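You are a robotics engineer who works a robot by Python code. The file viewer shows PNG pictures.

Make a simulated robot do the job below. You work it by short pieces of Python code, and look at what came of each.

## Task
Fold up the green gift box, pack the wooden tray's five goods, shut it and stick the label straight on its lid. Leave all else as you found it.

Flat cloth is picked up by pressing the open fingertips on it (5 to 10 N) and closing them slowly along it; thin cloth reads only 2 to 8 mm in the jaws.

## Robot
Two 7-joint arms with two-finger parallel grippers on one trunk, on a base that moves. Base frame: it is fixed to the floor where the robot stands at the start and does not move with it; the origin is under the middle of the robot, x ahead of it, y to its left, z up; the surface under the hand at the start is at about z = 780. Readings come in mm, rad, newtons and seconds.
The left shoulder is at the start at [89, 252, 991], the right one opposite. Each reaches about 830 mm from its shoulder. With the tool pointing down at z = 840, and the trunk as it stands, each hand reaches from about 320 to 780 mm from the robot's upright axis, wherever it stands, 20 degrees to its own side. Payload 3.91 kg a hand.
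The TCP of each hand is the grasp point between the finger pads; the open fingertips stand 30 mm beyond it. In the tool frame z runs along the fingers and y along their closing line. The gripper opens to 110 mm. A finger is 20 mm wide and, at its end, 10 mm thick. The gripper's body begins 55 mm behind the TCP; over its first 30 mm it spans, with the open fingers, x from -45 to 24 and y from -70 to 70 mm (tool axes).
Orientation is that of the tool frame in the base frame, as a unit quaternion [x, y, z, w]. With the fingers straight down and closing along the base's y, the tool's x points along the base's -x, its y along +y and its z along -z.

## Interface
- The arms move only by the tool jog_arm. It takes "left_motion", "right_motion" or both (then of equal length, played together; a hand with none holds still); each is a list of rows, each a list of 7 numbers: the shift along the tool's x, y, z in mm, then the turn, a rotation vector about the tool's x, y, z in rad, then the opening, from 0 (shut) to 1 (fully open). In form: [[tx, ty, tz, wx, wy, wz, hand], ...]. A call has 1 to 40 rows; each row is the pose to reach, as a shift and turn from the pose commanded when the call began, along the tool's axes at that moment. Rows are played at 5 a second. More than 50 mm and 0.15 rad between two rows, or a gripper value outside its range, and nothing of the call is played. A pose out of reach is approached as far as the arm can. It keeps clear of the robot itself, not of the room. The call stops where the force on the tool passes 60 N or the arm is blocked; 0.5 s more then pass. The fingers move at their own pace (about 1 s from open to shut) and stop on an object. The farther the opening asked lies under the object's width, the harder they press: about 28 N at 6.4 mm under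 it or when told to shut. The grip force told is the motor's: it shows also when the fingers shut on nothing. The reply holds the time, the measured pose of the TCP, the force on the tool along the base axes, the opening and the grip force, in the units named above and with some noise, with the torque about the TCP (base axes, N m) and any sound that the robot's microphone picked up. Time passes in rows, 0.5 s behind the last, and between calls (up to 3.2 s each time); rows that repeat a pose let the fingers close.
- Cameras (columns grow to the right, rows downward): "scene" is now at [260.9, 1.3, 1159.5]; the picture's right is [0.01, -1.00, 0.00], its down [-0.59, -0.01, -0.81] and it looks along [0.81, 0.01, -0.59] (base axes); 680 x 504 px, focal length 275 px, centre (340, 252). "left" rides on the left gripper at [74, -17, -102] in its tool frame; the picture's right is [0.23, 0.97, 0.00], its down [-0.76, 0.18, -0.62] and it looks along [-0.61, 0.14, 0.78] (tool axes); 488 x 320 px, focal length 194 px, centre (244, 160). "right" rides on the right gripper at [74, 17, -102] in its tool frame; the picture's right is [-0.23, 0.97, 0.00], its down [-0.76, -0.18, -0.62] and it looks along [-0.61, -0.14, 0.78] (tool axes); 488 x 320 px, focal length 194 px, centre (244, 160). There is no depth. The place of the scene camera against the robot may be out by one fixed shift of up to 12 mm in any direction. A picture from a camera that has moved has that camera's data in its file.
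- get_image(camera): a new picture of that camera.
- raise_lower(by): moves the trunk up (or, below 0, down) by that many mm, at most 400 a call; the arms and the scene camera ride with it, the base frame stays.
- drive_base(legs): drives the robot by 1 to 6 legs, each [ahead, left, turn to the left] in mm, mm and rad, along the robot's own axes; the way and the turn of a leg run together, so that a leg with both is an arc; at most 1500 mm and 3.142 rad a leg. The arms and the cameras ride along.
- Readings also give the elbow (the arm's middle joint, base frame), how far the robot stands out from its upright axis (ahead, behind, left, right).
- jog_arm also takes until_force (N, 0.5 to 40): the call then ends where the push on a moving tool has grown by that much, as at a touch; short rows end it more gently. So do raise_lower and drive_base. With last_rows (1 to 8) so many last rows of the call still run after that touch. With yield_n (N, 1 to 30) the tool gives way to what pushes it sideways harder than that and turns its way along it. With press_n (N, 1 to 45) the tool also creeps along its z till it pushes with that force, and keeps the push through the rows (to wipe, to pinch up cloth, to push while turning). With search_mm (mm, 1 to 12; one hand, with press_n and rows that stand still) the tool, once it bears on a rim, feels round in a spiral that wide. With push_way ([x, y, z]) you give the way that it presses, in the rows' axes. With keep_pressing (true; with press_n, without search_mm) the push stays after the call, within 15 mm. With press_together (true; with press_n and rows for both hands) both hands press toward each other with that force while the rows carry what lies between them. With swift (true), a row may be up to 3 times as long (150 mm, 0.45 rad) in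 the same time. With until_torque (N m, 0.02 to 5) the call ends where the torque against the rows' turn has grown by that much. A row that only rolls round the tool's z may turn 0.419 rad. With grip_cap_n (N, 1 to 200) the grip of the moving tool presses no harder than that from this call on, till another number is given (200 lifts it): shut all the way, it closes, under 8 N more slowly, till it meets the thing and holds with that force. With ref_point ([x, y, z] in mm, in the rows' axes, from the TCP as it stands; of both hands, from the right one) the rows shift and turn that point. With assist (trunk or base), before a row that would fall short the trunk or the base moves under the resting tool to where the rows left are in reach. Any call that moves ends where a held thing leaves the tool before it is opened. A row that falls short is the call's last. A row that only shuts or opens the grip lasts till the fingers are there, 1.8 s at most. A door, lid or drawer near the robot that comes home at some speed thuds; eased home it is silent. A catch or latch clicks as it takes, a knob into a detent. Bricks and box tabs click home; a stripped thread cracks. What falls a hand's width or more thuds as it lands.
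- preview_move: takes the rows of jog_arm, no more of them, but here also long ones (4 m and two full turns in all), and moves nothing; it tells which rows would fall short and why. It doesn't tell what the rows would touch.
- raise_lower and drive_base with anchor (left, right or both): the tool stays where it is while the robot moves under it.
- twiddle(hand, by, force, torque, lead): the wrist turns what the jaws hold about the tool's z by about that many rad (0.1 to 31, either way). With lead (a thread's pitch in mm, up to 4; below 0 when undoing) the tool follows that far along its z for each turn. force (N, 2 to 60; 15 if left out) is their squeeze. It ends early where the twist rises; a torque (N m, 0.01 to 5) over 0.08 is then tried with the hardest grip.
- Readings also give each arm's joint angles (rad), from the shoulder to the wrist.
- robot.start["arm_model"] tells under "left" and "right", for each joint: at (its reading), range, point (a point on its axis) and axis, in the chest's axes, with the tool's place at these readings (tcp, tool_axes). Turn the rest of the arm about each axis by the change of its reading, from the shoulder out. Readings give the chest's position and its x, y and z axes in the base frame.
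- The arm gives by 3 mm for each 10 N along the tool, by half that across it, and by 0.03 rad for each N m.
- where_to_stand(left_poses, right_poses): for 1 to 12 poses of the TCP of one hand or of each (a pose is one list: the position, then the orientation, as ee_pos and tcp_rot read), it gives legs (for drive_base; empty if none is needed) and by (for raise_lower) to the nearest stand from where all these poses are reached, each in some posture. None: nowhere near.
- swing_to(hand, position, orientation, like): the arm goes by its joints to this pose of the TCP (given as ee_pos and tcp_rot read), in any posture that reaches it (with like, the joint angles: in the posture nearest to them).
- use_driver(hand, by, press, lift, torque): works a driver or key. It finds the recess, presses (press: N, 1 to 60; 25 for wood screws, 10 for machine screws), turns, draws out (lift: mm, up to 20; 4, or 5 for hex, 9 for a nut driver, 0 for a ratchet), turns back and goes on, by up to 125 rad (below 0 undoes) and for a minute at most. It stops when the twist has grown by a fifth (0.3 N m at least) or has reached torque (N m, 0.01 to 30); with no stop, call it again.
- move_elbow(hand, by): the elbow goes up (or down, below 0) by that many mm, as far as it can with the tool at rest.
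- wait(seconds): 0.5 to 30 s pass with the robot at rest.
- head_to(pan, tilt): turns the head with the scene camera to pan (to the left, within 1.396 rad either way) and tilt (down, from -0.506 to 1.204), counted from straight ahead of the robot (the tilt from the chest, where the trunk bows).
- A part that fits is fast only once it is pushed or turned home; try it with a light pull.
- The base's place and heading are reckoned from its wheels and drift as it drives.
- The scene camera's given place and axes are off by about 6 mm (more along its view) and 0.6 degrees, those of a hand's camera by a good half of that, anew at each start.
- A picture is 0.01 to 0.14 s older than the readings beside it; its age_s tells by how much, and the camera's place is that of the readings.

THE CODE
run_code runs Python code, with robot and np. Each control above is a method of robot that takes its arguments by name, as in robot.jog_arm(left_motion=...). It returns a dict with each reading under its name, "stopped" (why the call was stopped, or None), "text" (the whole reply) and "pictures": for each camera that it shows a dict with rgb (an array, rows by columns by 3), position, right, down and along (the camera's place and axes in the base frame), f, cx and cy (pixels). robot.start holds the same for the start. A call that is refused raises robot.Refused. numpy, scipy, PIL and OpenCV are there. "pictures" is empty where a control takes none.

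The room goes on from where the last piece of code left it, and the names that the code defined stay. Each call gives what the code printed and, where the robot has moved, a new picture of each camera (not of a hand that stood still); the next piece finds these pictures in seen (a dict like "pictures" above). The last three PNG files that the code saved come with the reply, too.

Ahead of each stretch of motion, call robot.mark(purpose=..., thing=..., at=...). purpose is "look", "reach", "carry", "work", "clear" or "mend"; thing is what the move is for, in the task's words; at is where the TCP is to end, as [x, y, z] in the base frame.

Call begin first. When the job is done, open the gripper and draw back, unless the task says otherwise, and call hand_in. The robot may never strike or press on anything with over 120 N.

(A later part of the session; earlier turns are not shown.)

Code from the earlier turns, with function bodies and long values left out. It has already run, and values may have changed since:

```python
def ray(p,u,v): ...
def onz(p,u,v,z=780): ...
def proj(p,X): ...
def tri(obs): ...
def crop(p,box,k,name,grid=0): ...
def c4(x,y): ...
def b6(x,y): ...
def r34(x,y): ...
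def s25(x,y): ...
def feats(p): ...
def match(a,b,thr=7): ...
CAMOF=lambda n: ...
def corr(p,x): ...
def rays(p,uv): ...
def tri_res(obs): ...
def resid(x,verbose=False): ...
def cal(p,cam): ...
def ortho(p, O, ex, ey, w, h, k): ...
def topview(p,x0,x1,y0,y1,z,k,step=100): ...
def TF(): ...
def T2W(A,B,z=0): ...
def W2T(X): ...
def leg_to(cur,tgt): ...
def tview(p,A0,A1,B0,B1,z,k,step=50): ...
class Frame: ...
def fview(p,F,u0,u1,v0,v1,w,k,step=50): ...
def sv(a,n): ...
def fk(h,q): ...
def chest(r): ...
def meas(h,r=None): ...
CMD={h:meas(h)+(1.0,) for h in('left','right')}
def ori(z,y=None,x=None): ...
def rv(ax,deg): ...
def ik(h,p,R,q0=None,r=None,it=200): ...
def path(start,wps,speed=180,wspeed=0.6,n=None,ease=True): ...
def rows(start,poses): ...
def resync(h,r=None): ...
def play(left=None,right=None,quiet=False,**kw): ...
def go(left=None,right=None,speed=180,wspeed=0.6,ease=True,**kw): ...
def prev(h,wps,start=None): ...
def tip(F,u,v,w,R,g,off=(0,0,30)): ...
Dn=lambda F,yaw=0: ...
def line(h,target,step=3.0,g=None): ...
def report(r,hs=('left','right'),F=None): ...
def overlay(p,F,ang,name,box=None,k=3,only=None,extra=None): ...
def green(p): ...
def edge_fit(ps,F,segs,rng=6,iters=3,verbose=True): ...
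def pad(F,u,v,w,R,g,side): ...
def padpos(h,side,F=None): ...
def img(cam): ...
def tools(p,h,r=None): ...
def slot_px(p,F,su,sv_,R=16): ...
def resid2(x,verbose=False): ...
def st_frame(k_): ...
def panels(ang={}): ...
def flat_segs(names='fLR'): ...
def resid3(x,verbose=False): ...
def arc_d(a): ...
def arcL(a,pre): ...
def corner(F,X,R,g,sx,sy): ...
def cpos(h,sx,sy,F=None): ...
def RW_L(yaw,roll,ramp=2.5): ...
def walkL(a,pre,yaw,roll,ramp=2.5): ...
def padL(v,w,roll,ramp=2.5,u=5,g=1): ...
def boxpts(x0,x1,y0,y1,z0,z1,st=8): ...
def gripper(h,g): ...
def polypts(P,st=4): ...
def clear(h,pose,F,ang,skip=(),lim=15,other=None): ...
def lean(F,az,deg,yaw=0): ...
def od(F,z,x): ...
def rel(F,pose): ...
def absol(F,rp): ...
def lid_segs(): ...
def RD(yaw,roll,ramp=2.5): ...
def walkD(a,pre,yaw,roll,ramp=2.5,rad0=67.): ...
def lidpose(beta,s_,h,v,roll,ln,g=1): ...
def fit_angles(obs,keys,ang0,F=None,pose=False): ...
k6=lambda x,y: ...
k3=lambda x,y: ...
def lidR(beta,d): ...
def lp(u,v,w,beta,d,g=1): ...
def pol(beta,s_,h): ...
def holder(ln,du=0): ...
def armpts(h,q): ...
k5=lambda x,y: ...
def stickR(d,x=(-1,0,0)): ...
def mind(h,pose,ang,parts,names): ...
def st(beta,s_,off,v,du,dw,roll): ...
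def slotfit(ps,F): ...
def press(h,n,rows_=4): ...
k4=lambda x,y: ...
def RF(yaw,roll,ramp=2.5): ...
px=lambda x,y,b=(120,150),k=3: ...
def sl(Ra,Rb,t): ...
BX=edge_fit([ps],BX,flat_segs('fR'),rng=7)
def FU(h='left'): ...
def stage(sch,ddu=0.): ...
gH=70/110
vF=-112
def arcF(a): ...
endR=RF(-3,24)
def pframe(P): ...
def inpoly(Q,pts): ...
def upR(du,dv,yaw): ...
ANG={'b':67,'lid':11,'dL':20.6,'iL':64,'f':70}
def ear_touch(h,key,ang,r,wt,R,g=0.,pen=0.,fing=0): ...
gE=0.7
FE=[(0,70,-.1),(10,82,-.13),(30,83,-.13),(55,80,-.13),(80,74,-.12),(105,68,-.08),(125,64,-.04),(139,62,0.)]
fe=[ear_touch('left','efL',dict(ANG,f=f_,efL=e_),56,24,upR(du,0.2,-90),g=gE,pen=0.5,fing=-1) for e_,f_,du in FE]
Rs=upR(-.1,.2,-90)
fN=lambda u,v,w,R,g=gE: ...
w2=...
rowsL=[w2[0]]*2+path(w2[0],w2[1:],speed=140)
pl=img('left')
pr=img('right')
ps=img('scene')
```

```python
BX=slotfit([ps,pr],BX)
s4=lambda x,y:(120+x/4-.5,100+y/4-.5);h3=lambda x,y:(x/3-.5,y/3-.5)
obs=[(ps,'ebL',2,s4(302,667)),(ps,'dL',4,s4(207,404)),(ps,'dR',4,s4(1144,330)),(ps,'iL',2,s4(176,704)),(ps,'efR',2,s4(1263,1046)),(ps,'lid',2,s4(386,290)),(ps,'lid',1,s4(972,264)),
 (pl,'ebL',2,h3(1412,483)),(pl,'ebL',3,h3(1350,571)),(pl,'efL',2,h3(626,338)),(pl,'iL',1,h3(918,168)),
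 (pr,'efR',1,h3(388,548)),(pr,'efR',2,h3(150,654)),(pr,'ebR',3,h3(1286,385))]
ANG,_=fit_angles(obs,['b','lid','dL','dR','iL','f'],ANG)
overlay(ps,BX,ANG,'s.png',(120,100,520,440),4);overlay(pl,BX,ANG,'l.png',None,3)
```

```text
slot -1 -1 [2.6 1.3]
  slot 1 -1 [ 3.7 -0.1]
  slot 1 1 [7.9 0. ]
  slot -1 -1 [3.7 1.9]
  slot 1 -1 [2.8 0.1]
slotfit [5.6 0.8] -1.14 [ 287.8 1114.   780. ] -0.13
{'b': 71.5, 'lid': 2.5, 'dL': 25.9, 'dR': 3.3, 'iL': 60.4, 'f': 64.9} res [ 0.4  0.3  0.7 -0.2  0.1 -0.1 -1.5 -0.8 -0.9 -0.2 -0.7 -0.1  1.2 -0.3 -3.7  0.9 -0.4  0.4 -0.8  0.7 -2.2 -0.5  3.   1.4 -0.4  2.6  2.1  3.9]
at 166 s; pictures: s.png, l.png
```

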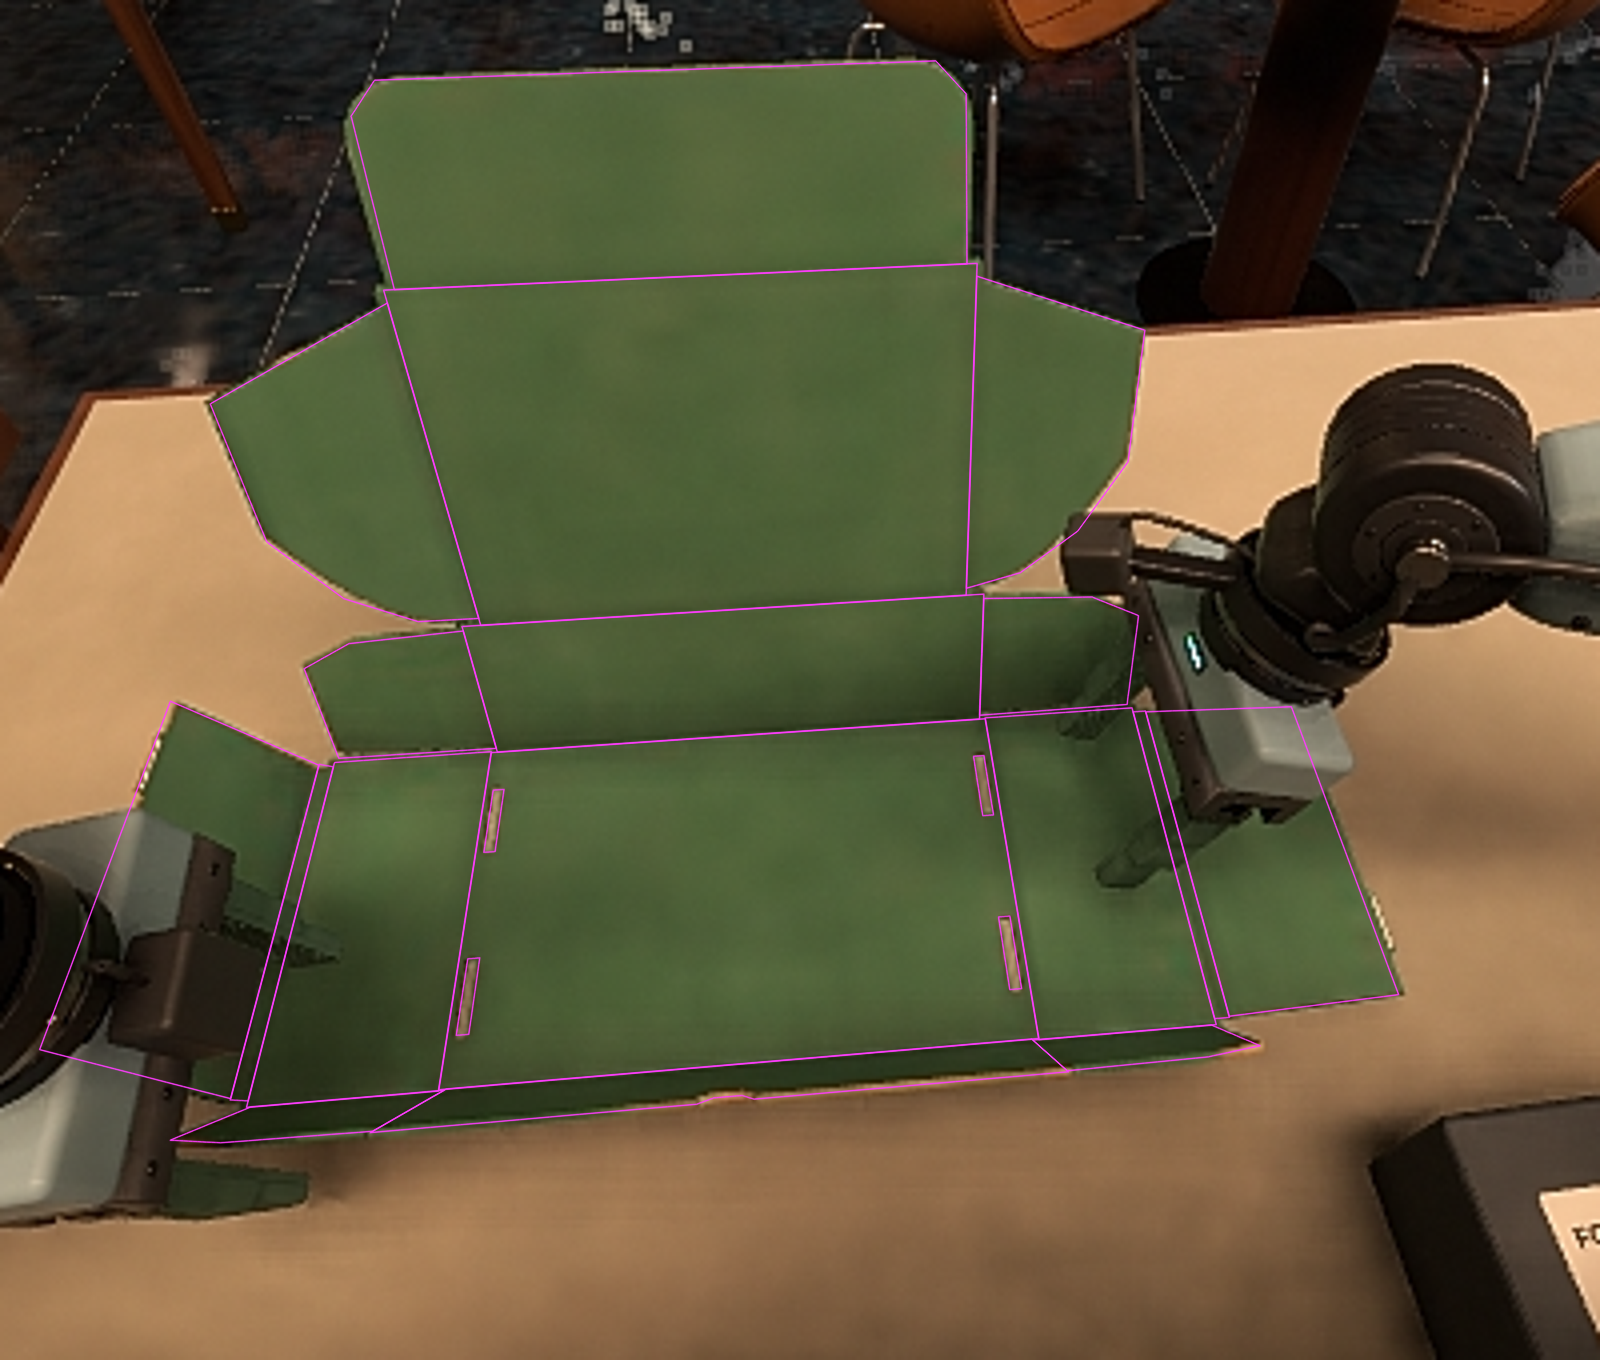

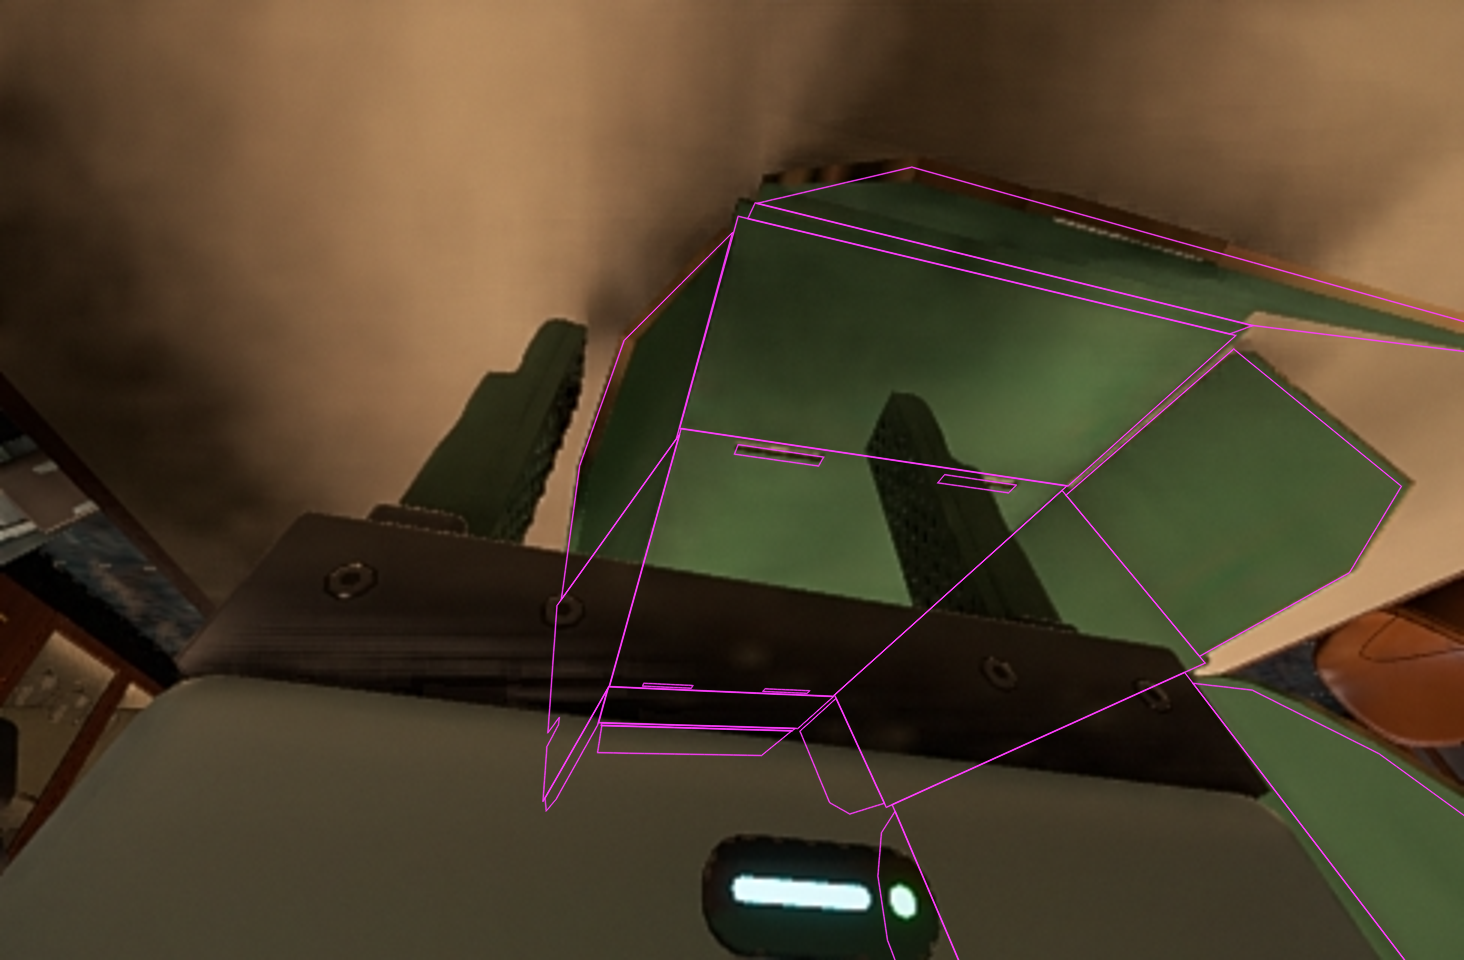

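```python
ANG.update(lid=1.5,dR=0,dL=23)
FE=[(0,68,-.1),(10,80,-.13),(30,81,-.13),(55,77,-.13),(80,70,-.12),(105,64,-.08),(125,60,-.04),(139,58,0.)]
fe=[ear_touch('left','efL',dict(ANG,f=f_,efL=e_),56,24,upR(du,0.2,-90),g=gE,pen=0.5,fing=-1) for e_,f_,du in FE]
robot.mark(purpose='work',thing='fold in the front left ear',at=list(fe[-1][0]))
r=go(left=fe,speed=75)
pl=img('left');ps=img('scene')
overlay(ps,BX,dict(ANG,f=58,efL=138),'s.png',(120,230,400,430),5);overlay(pl,BX,dict(ANG,f=58,efL=138),'l.png',None,3)
```

```text
left: tcp[ 1.7 93.  54.8] tip[ 1.6 87.  25.4] F[ 0.5  0.5 -0.1] T[0.01, 0.03, 0.01] w77.1 g0.1 q[1.71, 0.73, -1.5, 2.02, 1.33, -1.35, -0.31] elbT[ 172.9 1529.9 1038.5]
  >> ['right_still pressing with: 45']
at 169 s; pictures: scene, left, s.png, l.png
```

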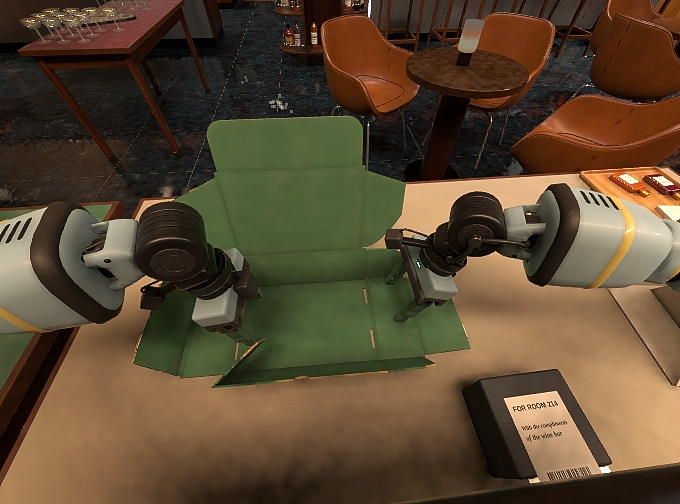

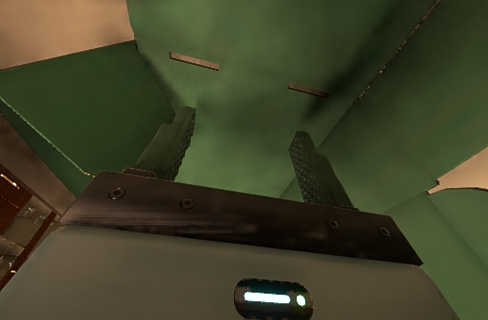

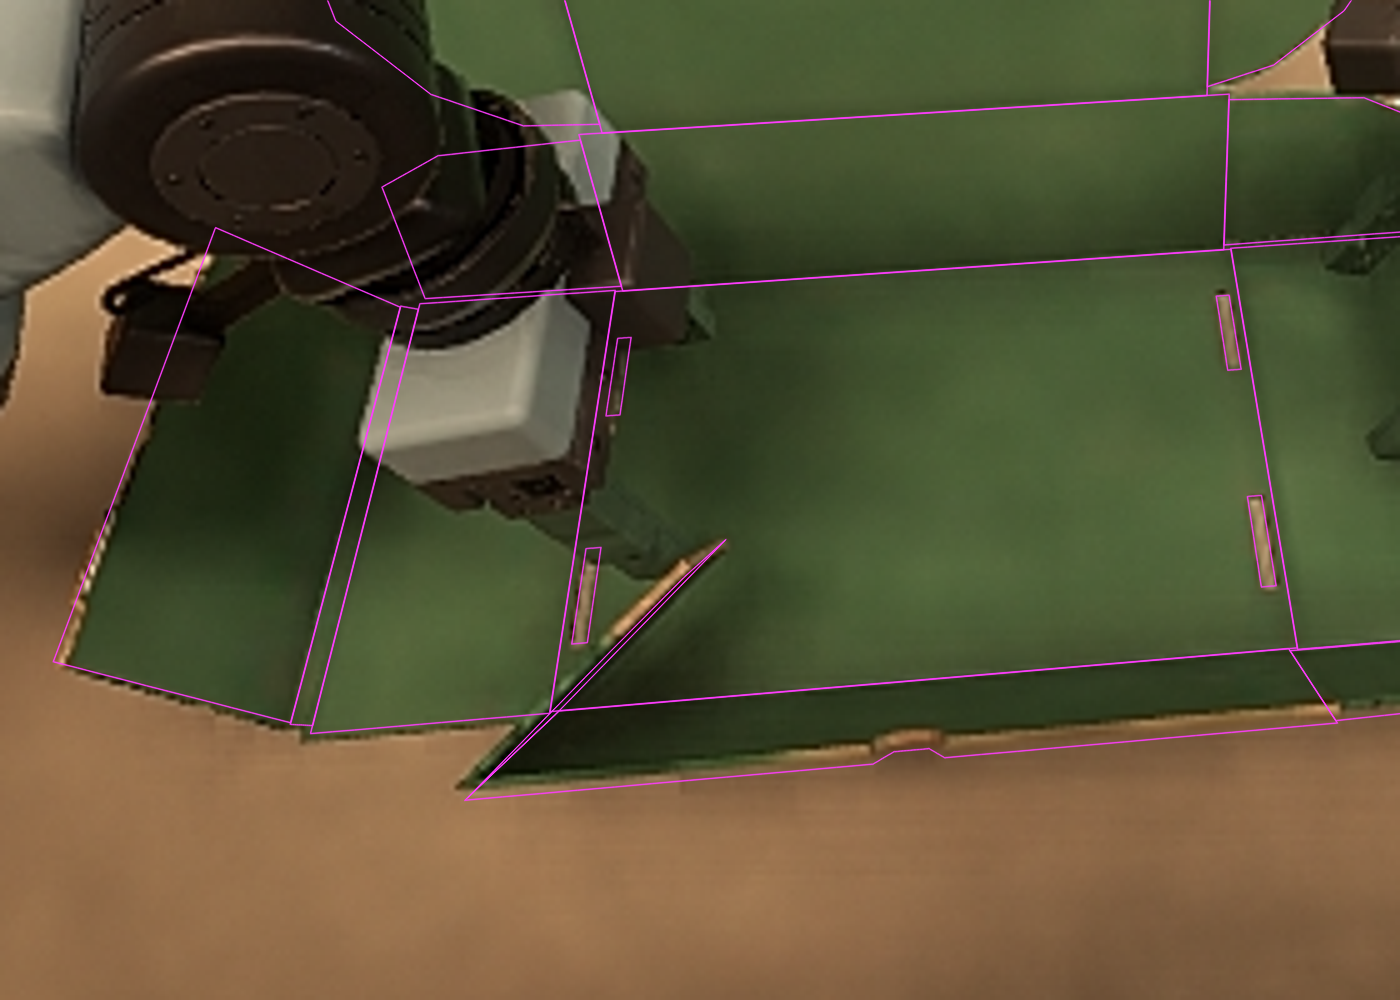

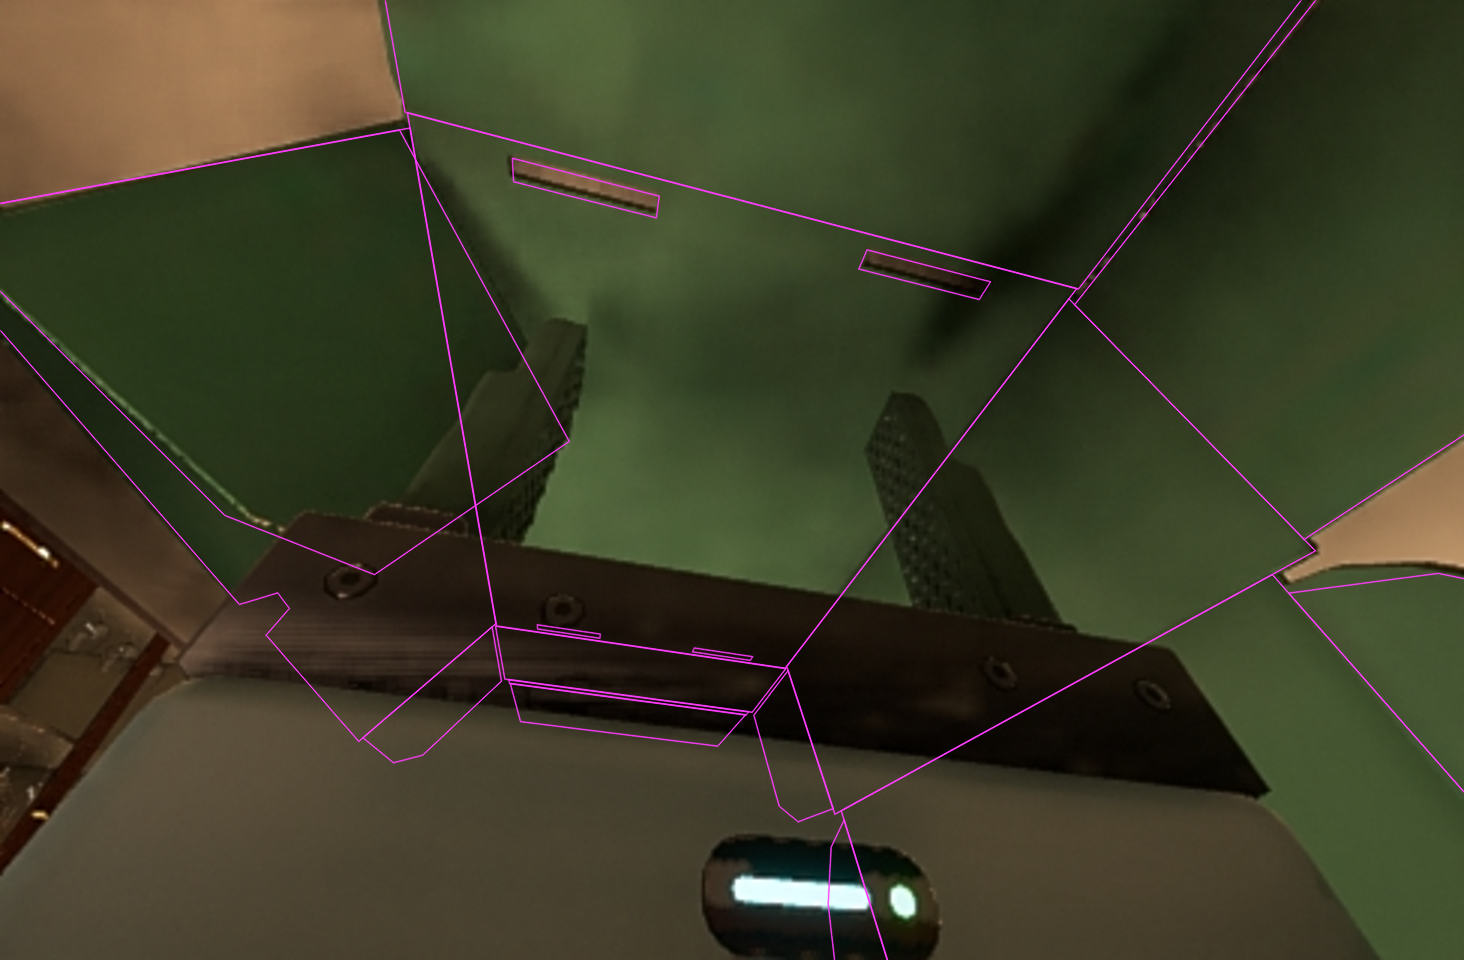

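```python
ANG.update(efL=68)
BE=[(0,71,.15,.5,-90),(10,79,.12,.47,-90),(30,81,.0,.47,-90),(55,78,-.12,.45,-85),(80,73,-.17,.35,-75),(105,69,-.15,.25,-65),(125,67,-.12,.17,-60),(141,66,-.1,.15,-60)]
be=[ear_touch('left','ebL',dict(ANG,b=b_,ebL=e_),57,25,upR(du,dv,yw),pen=0.5) for e_,b_,du,dv,yw in BE]
for (e_,b_,*_),P in zip(BE,be): print(e_,BX.inv(P[0]+30*P[1][:,2]),clear('left',P,BX,dict(ANG,b=b_,ebL=e_),lim=18))
Rb=be[0][1];Rc=CMD['left'][1];t0=BX.inv(be[0][0]+30*Rb[:,2]);up=-BX.R.T@Rb[:,2]
w1=fN(-44,82.5,24,Rc)
w2=[fN(-32,108,52,Rc),fN(-30,150,98,sl(Rc,Rb,.25),0.65),tip(BX,60,215,112,sl(Rc,Rb,.75),0.15),tip(BX,*(t0+[7,2,0]+up*78),Rb,0),tip(BX,*(t0+[7,0,0]+up*35),Rb,0),tip(BX,*(t0+[5,0,0]),Rb,0)]
rowsL=path(w1,w2,speed=150)
for i,r_ in enumerate(rowsL): print(i,BX.inv(r_[0]+30*r_[1][:,2]),round(r_[2],2),clear('left',r_,BX,ANG,lim=18))
prev('left',rowsL+be[1:])
```

```text
0 [110.8 178.3  25. ] ['f+/ebL:16', 'f-/ebL:1', 'body/dL:18']
10 [ 91.6 180.5  25. ] ['f+/ebL:15', 'f-/ebL:2', 'body/dL:16']
30 [ 69.3 179.   25. ] ['f+/ebL:12', 'f-/ebL:2', 'body/iL:17', 'body/dL:15']
55 [ 45.9 166.3  25. ] ['f+/ebL:7', 'f-/ebL:2', 'f-/oL:18']
80 [ 30.9 145.1  25. ] ['body/efL:16', 'f+/ebL:6', 'f-/ebL:2', 'body/dL:13']
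105 [ 26.5 118.4  25. ] ['body/efL:15', 'f+/ebL:3', 'f-/ebL:2']
125 [32.5 97.4 25. ] ['f+/ebL:2', 'f-/ebL:2']
141 [40.6 84.9 25. ] ['f+/ebL:2', 'f-/ebL:4']
0 [ 5.9 92.9 35.6] 0.7 []
1 [ 11.1 105.7  49.5] 0.7 []
2 [ 11.7 120.5  67.7] 0.68 ['f-/efL:13']
3 [ 10.4 138.   88.1] 0.66 ['f-/efL:5']
4 [ 12.4 157.6  99.3] 0.59 []
5 [ 24.9 184.5 106.2] 0.42 []
6 [ 45.8 208.5 110.8] 0.25 []
7 [ 71.5 216.7 111.4] 0.13 []
8 [106.8 220.6 104.6] 0.07 []
9 [128.7 220.2  93.8] 0.01 []
10 [127.8 210.5  76.9] 0.0 []
11 [123.2 196.3  55.6] 0.0 ['f-/ebL:14']
12 [119.5 186.3  38.9] 0.0 ['f-/ebL:11']
13 [115.8 178.3  25. ] 0.0 ['f-/ebL:6']
left every row is in reach
at 169 s; pictures: scene
```

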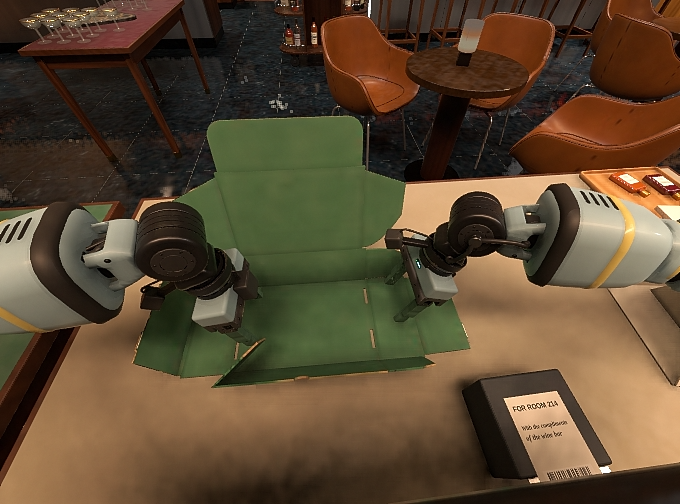

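```python
w2=[fN(-31,112,48,Rc),fN(-30,160,96,sl(Rc,Rb,.25),0.65),tip(BX,60,215,110,sl(Rc,Rb,.75),0.15),tip(BX,*(t0+[5,2,0]+up*76),Rb,0),tip(BX,*(t0+[6,0,0]+up*35),Rb,0),tip(BX,*(t0+[4,0,0]),Rb,0)]
robot.mark(purpose='reach',thing='back left ear of the gift box',at=list(w2[-1][0]))
r=play(left=[w1]+path(w1,w2,speed=150))
robot.mark(purpose='work',thing='fold in the back left ear',at=list(be[-1][0]))
r=go(left=be,speed=75,wspeed=0.5)
pl=img('left');ps=img('scene');pr=img('right')
overlay(ps,BX,dict(ANG,b=66,ebL=138),'s.png',(120,230,400,430),5);overlay(pl,BX,dict(ANG,b=66,ebL=138),'l.png',None,3)
```

```text
left: tcp[119.1 194.2  51. ] tip[114.6 179.3  25.3] F[-0.1  0.1 -0.1] T[0.0, -0.01, -0.02] w0.0 g21.3 q[1.67, 0.77, -1.35, 1.35, 1.85, -1.34, -1.11] elbT[ 166.3 1540.6 1036.6]
  >> ['right_still pressing with: 45']
 left: tcp[35.6 90.5 54.3] tip[38.5 86.2 24.8] F[0.6 0.6 0.9] T[0.0, 0.03, 0.02] w0.0 g21.9 q[1.69, 0.68, -1.46, 1.95, 1.22, -1.4, 0.2] elbT[ 181.5 1517.3 1026.7]
  >> ['right_still pressing with: 45']
at 176 s; pictures: scene, left, s.png, l.png
```

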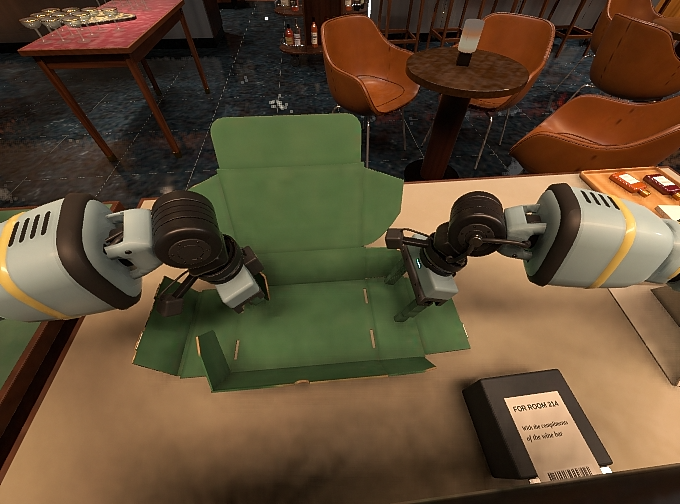

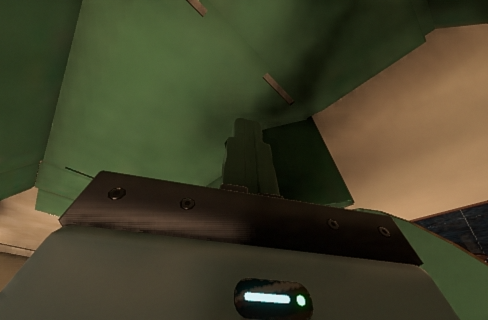

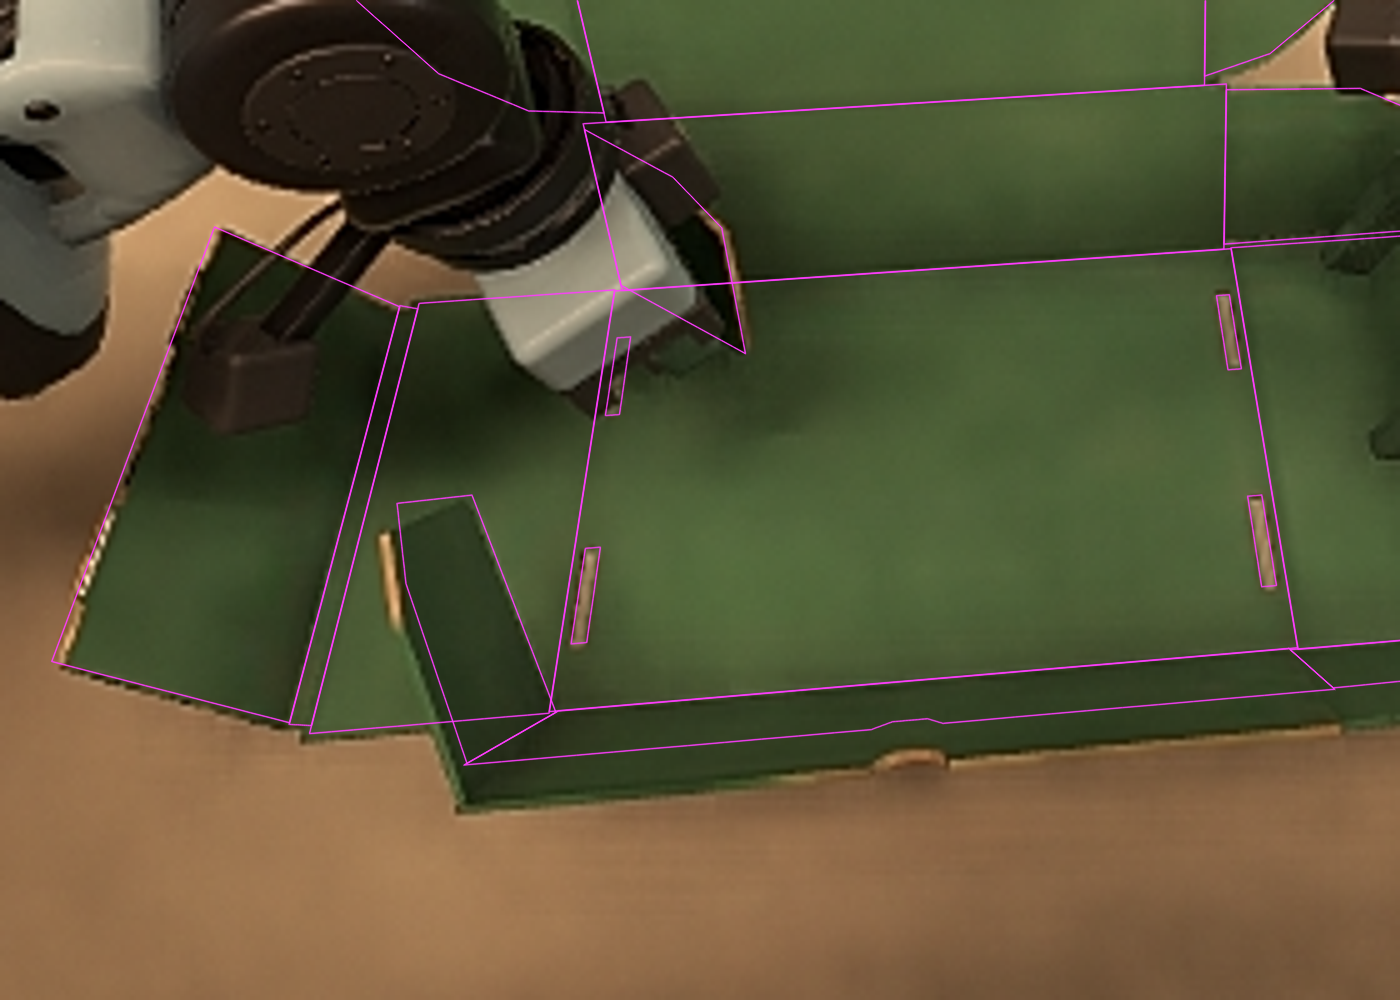

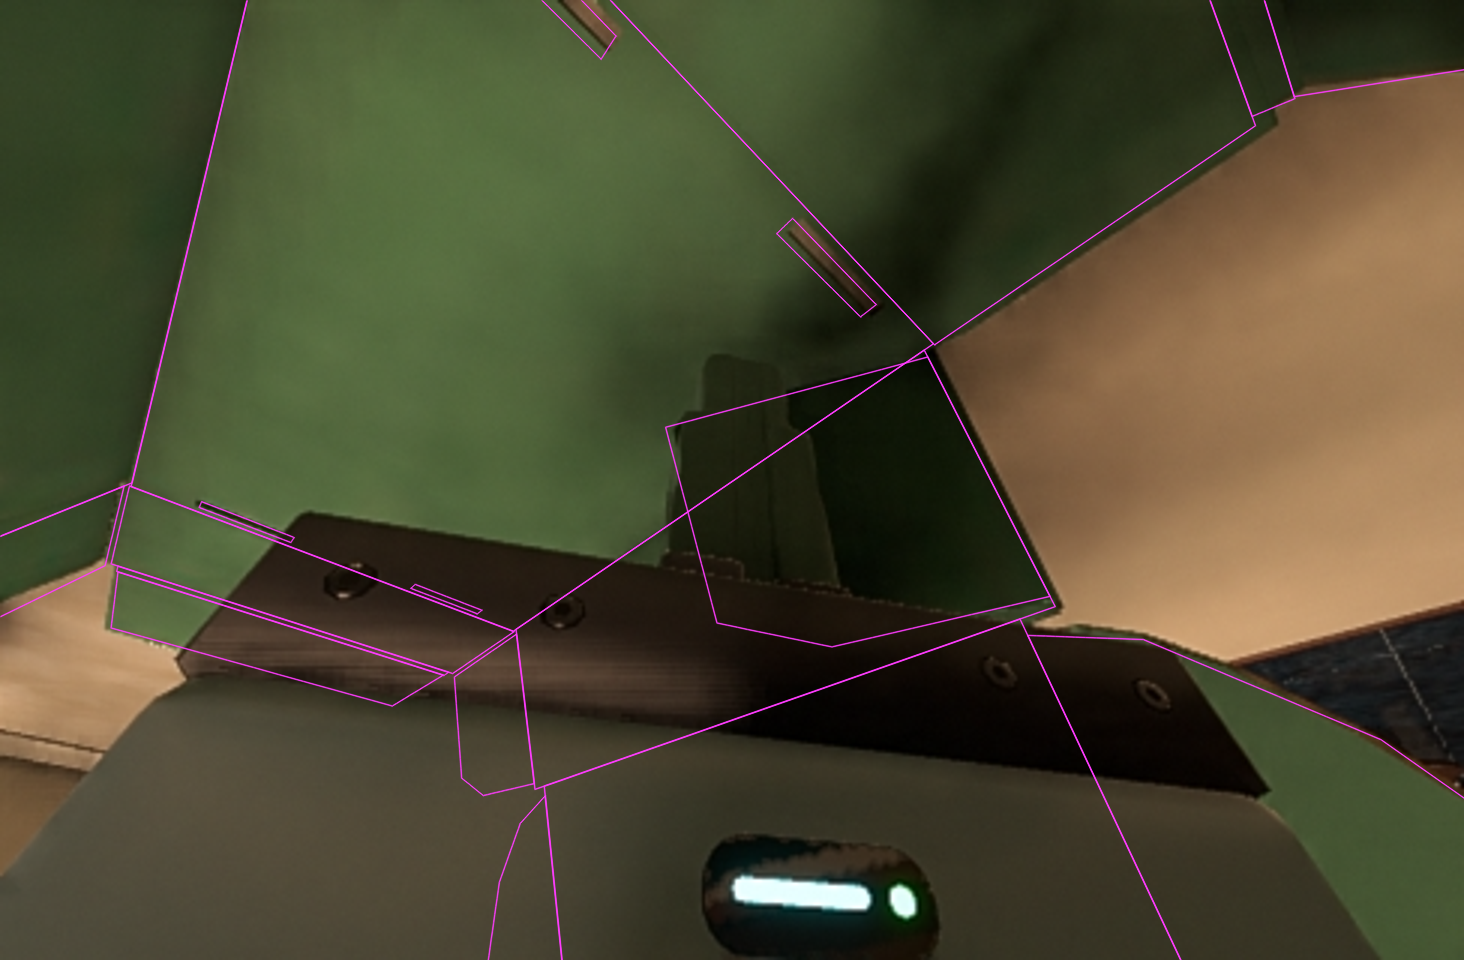

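```python
s5=lambda x,y:(120+x/5-.5,230+y/5-.5)
obs=[(ps,'f',6,s5(460,810)),(ps,'efL',2,s5(385,535)),(ps,'efL',1,s5(472,503)),(ps,'efL',3,s5(396,628)),(ps,'f',1,s5(1340,729)),(ps,'ebL',1,s5(745,350))]
A2,_=fit_angles(obs,['f','efL','ebL'],dict(ANG,b=66,ebL=138))
overlay(pr,BX,A2,'r.png',None,3)
```

```text
{'f': 56.1, 'efL': 69.8, 'ebL': 138.5} res [ 0.7 -0.1  0.4  0.2 -1.4 -1.2  0.5 -0.4 -0.4  0.5  0.3  0.4]
at 176 s; pictures: r.png
```

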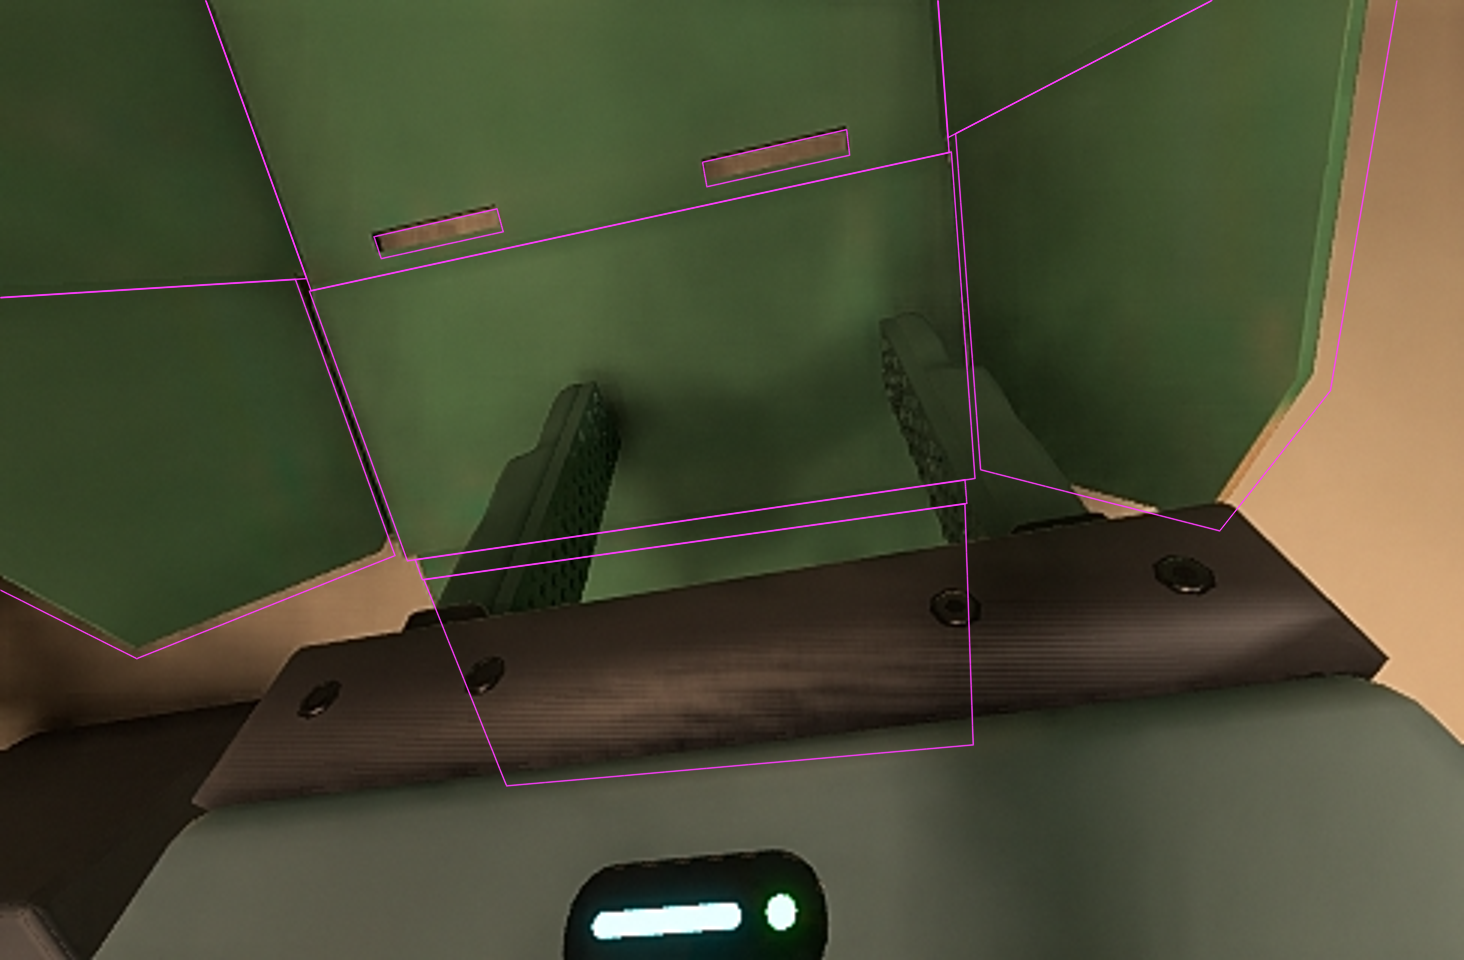

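```python
ANG.update(f=56,efL=70,ebL=70,b=68)
def side_pose(sg,th,al,s,g,yaw=0,u=0.,off=0.):
    """TCP on the inner wall of side sg (+1 left), s from the spine; outer wall at th, inner wall at al (absolute angles)"""
    d=lambda a:np.array([0,sg*np.cos(np.radians(a)),np.sin(np.radians(a))])
    n=lambda a:np.array([0,-sg*np.sin(np.radians(a)),np.cos(np.radians(a))])
    X=np.array([u,sg*124.5,2.])+76.5*d(th)+6.5*d((th+al)/2)+s*d(al)+off*n(al)
    return (BX.p(*X),lean(BX,90*sg,90-al,yaw),g)
holdR=tip(BX,10,-68,8,lean(BX,-90,28,-90),0.7)
print(clear('right',holdR,BX,ANG,lim=25))
q=None
for th,al in[(0,60),(20,70),(50,86),(80,99),(101,106)]:
    P=side_pose(1,th,al,74,0.03);q,er,pts=ik('left',P[0],P[1],q0=q)
    print(th,BX.inv(P[0]),np.round(q,2).tolist(),round(er,1),clear('left',P,BX,dict(ANG,oL=th,iL=al-th),lim=18,other=holdR))
P0=side_pose(1,0,60,74,0.3);Pa=side_pose(1,0,60,120,0.3);Rc=CMD['left'][1]
wL=[tip(BX,26,112,45,Rc,0),tip(BX,18,155,98,sl(Rc,P0[1],.3),0.1),tip(BX,5,222,108,sl(Rc,P0[1],.85),0.3),side_pose(1,0,60,112,0.3),P0]
rowsL=path(CMD['left'],wL,speed=150)
for i,r_ in enumerate(rowsL): print(i,BX.inv(r_[0]+30*r_[1][:,2]),round(r_[2],2),clear('left',r_,BX,ANG,lim=18))
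prev('left',rowsL+[side_pose(1,th,al,74,0.03) for th,al in[(20,70),(50,86),(80,99),(101,106)]])
```

```text
['f+/base:1', 'f-/base:1', 'f+/b:22', 'f+/table:3', 'f-/table:3']
0 [  0.  243.6  69.3] [1.66, 1.24, -1.45, 1.97, 1.79, -1.06, 0.57] 0.0 ['f+/iL:2', 'f-/iL:2', 'hand:254']
20 [ -0.  226.3 102.3] [1.73, 1.17, -1.4, 2.06, 1.64, -1.26, 0.83] 0.0 ['f+/iL:2', 'f-/iL:2', 'hand:223']
50 [ -0.  181.3 140.4] [1.83, 0.93, -1.36, 2.11, 1.5, -1.6, 1.15] 0.0 ['f+/iL:2', 'f-/iL:2', 'hand:163']
80 [ -0.  126.3 156.9] [1.88, 0.64, -1.37, 2.05, 1.45, -1.87, 1.37] 0.0 ['f+/iL:2', 'f-/iL:2', 'hand:100']
101 [  0.   88.  154.5] [1.88, 0.46, -1.4, 1.96, 1.43, -1.99, 1.46] 0.0 ['f+/iL:2', 'f-/iL:2', 'hand:56']
0 [32.1 98.2 34.1] 0.0 []
1 [ 25.8 112.7  45.7] 0.0 ['f+/ebL:13']
2 [ 22.8 126.3  62.7] 0.03 ['f+/ebL:6', 'f-/ebL:17']
3 [ 20.6 139.6  83.2] 0.06 ['f+/ebL:3']
4 [ 18.4 153.   97.3] 0.09 ['f+/ebL:16']
5 [ 15.7 166.6 100.7] 0.13 []
6 [ 13.2 179.4 103.3] 0.17 []
7 [ 10.8 191.9 105.4] 0.21 []
8 [  8.4 204.7 106.9] 0.25 []
9 [  5.8 218.1 107.8] 0.29 []
10 [  2.2 235.9  98.6] 0.3 []
11 [ -0.  247.6  76.1] 0.3 ['f-/iL:17']
12 [ -0.3 242.1  58.7] 0.3 ['f-/iL:12']
13 [  0.  228.6  43.4] 0.3 ['f+/iL:17', 'f-/iL:16']
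left every row is in reach
at 176 s; pictures: scene
```

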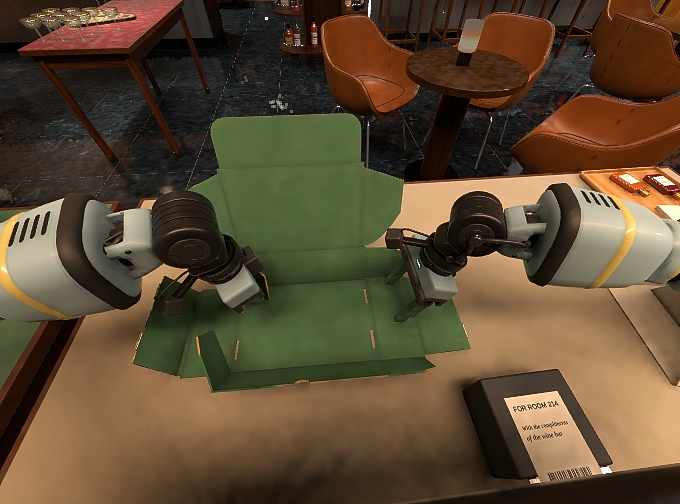

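```python
resync('right');pR,RR=meas('right')
dcor=BX.R@np.array([4,1,6.])
hR=lambda u,v,w,R=lean(BX,-90,28,-90),g=0.7:(tip(BX,u,v,w,R,g)[0]+dcor,R,g)
rowsR=[CMD['right']]*3+path(CMD['right'],[(pR+dcor+[0,0,9],RR,gH),hR(16,-110,22),hR(10,-68,14)],n=11)
wL[1]=tip(BX,16,158,98,sl(Rc,P0[1],.3),0.1)
rowsL=path(CMD['left'],wL,speed=150)
robot.mark(purpose='reach',thing='left side wall of the gift box',at=list(P0[0]))
r=play(left=rowsL,right=rowsR)
r=press('right',45,5)
pl=img('left');ps=img('scene')
overlay(ps,BX,ANG,'s.png',(120,230,500,430),4);overlay(pl,BX,ANG,'l.png',None,3)
```

```text
!! off right 9.9 0.012
 left: tcp[  1.8 244.4  68.4] tip[  1.8 229.4  42.4] F[ 1.5 -0.   0.1] T[-0.0, 0.01, 0.01] w33.2 g0.1 q[1.52, 1.24, -1.28, 1.97, 1.76, -1.11, 0.58] elbT[  41.9 1630.9 1061.1]
 right: tcp[ 11.3 -85.4  38. ] tip[ 11.2 -71.6  11.4] F[-0.5 -0.1 -0.1] T[0.04, 0.02, -0.03] w76.7 g0.1 q[1.66, 0.63, -1.52, 1.94, -1.8, 1.05, -0.3] elbT[ 194.8  652.1 1014.6]
 right: tcp[ 10.  -85.7  33.8] tip[  9.8 -71.4   7.4] F[-5.1 -9.3 46. ] T[0.01, 0.42, -0.03] w76.2 g0.1 q[1.64, 0.64, -1.52, 1.92, -1.8, 1.03, -0.32] elbT[ 192.8  650.5 1015.3]
  >> ['left_mean force: [-0.08, 0.03, 0.1]', 'right_mean force: [-3.83, -4.51, 25.31]', 'right_still pressing with: 45']
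at 181 s; pictures: scene, right, left, s.png, l.png
```

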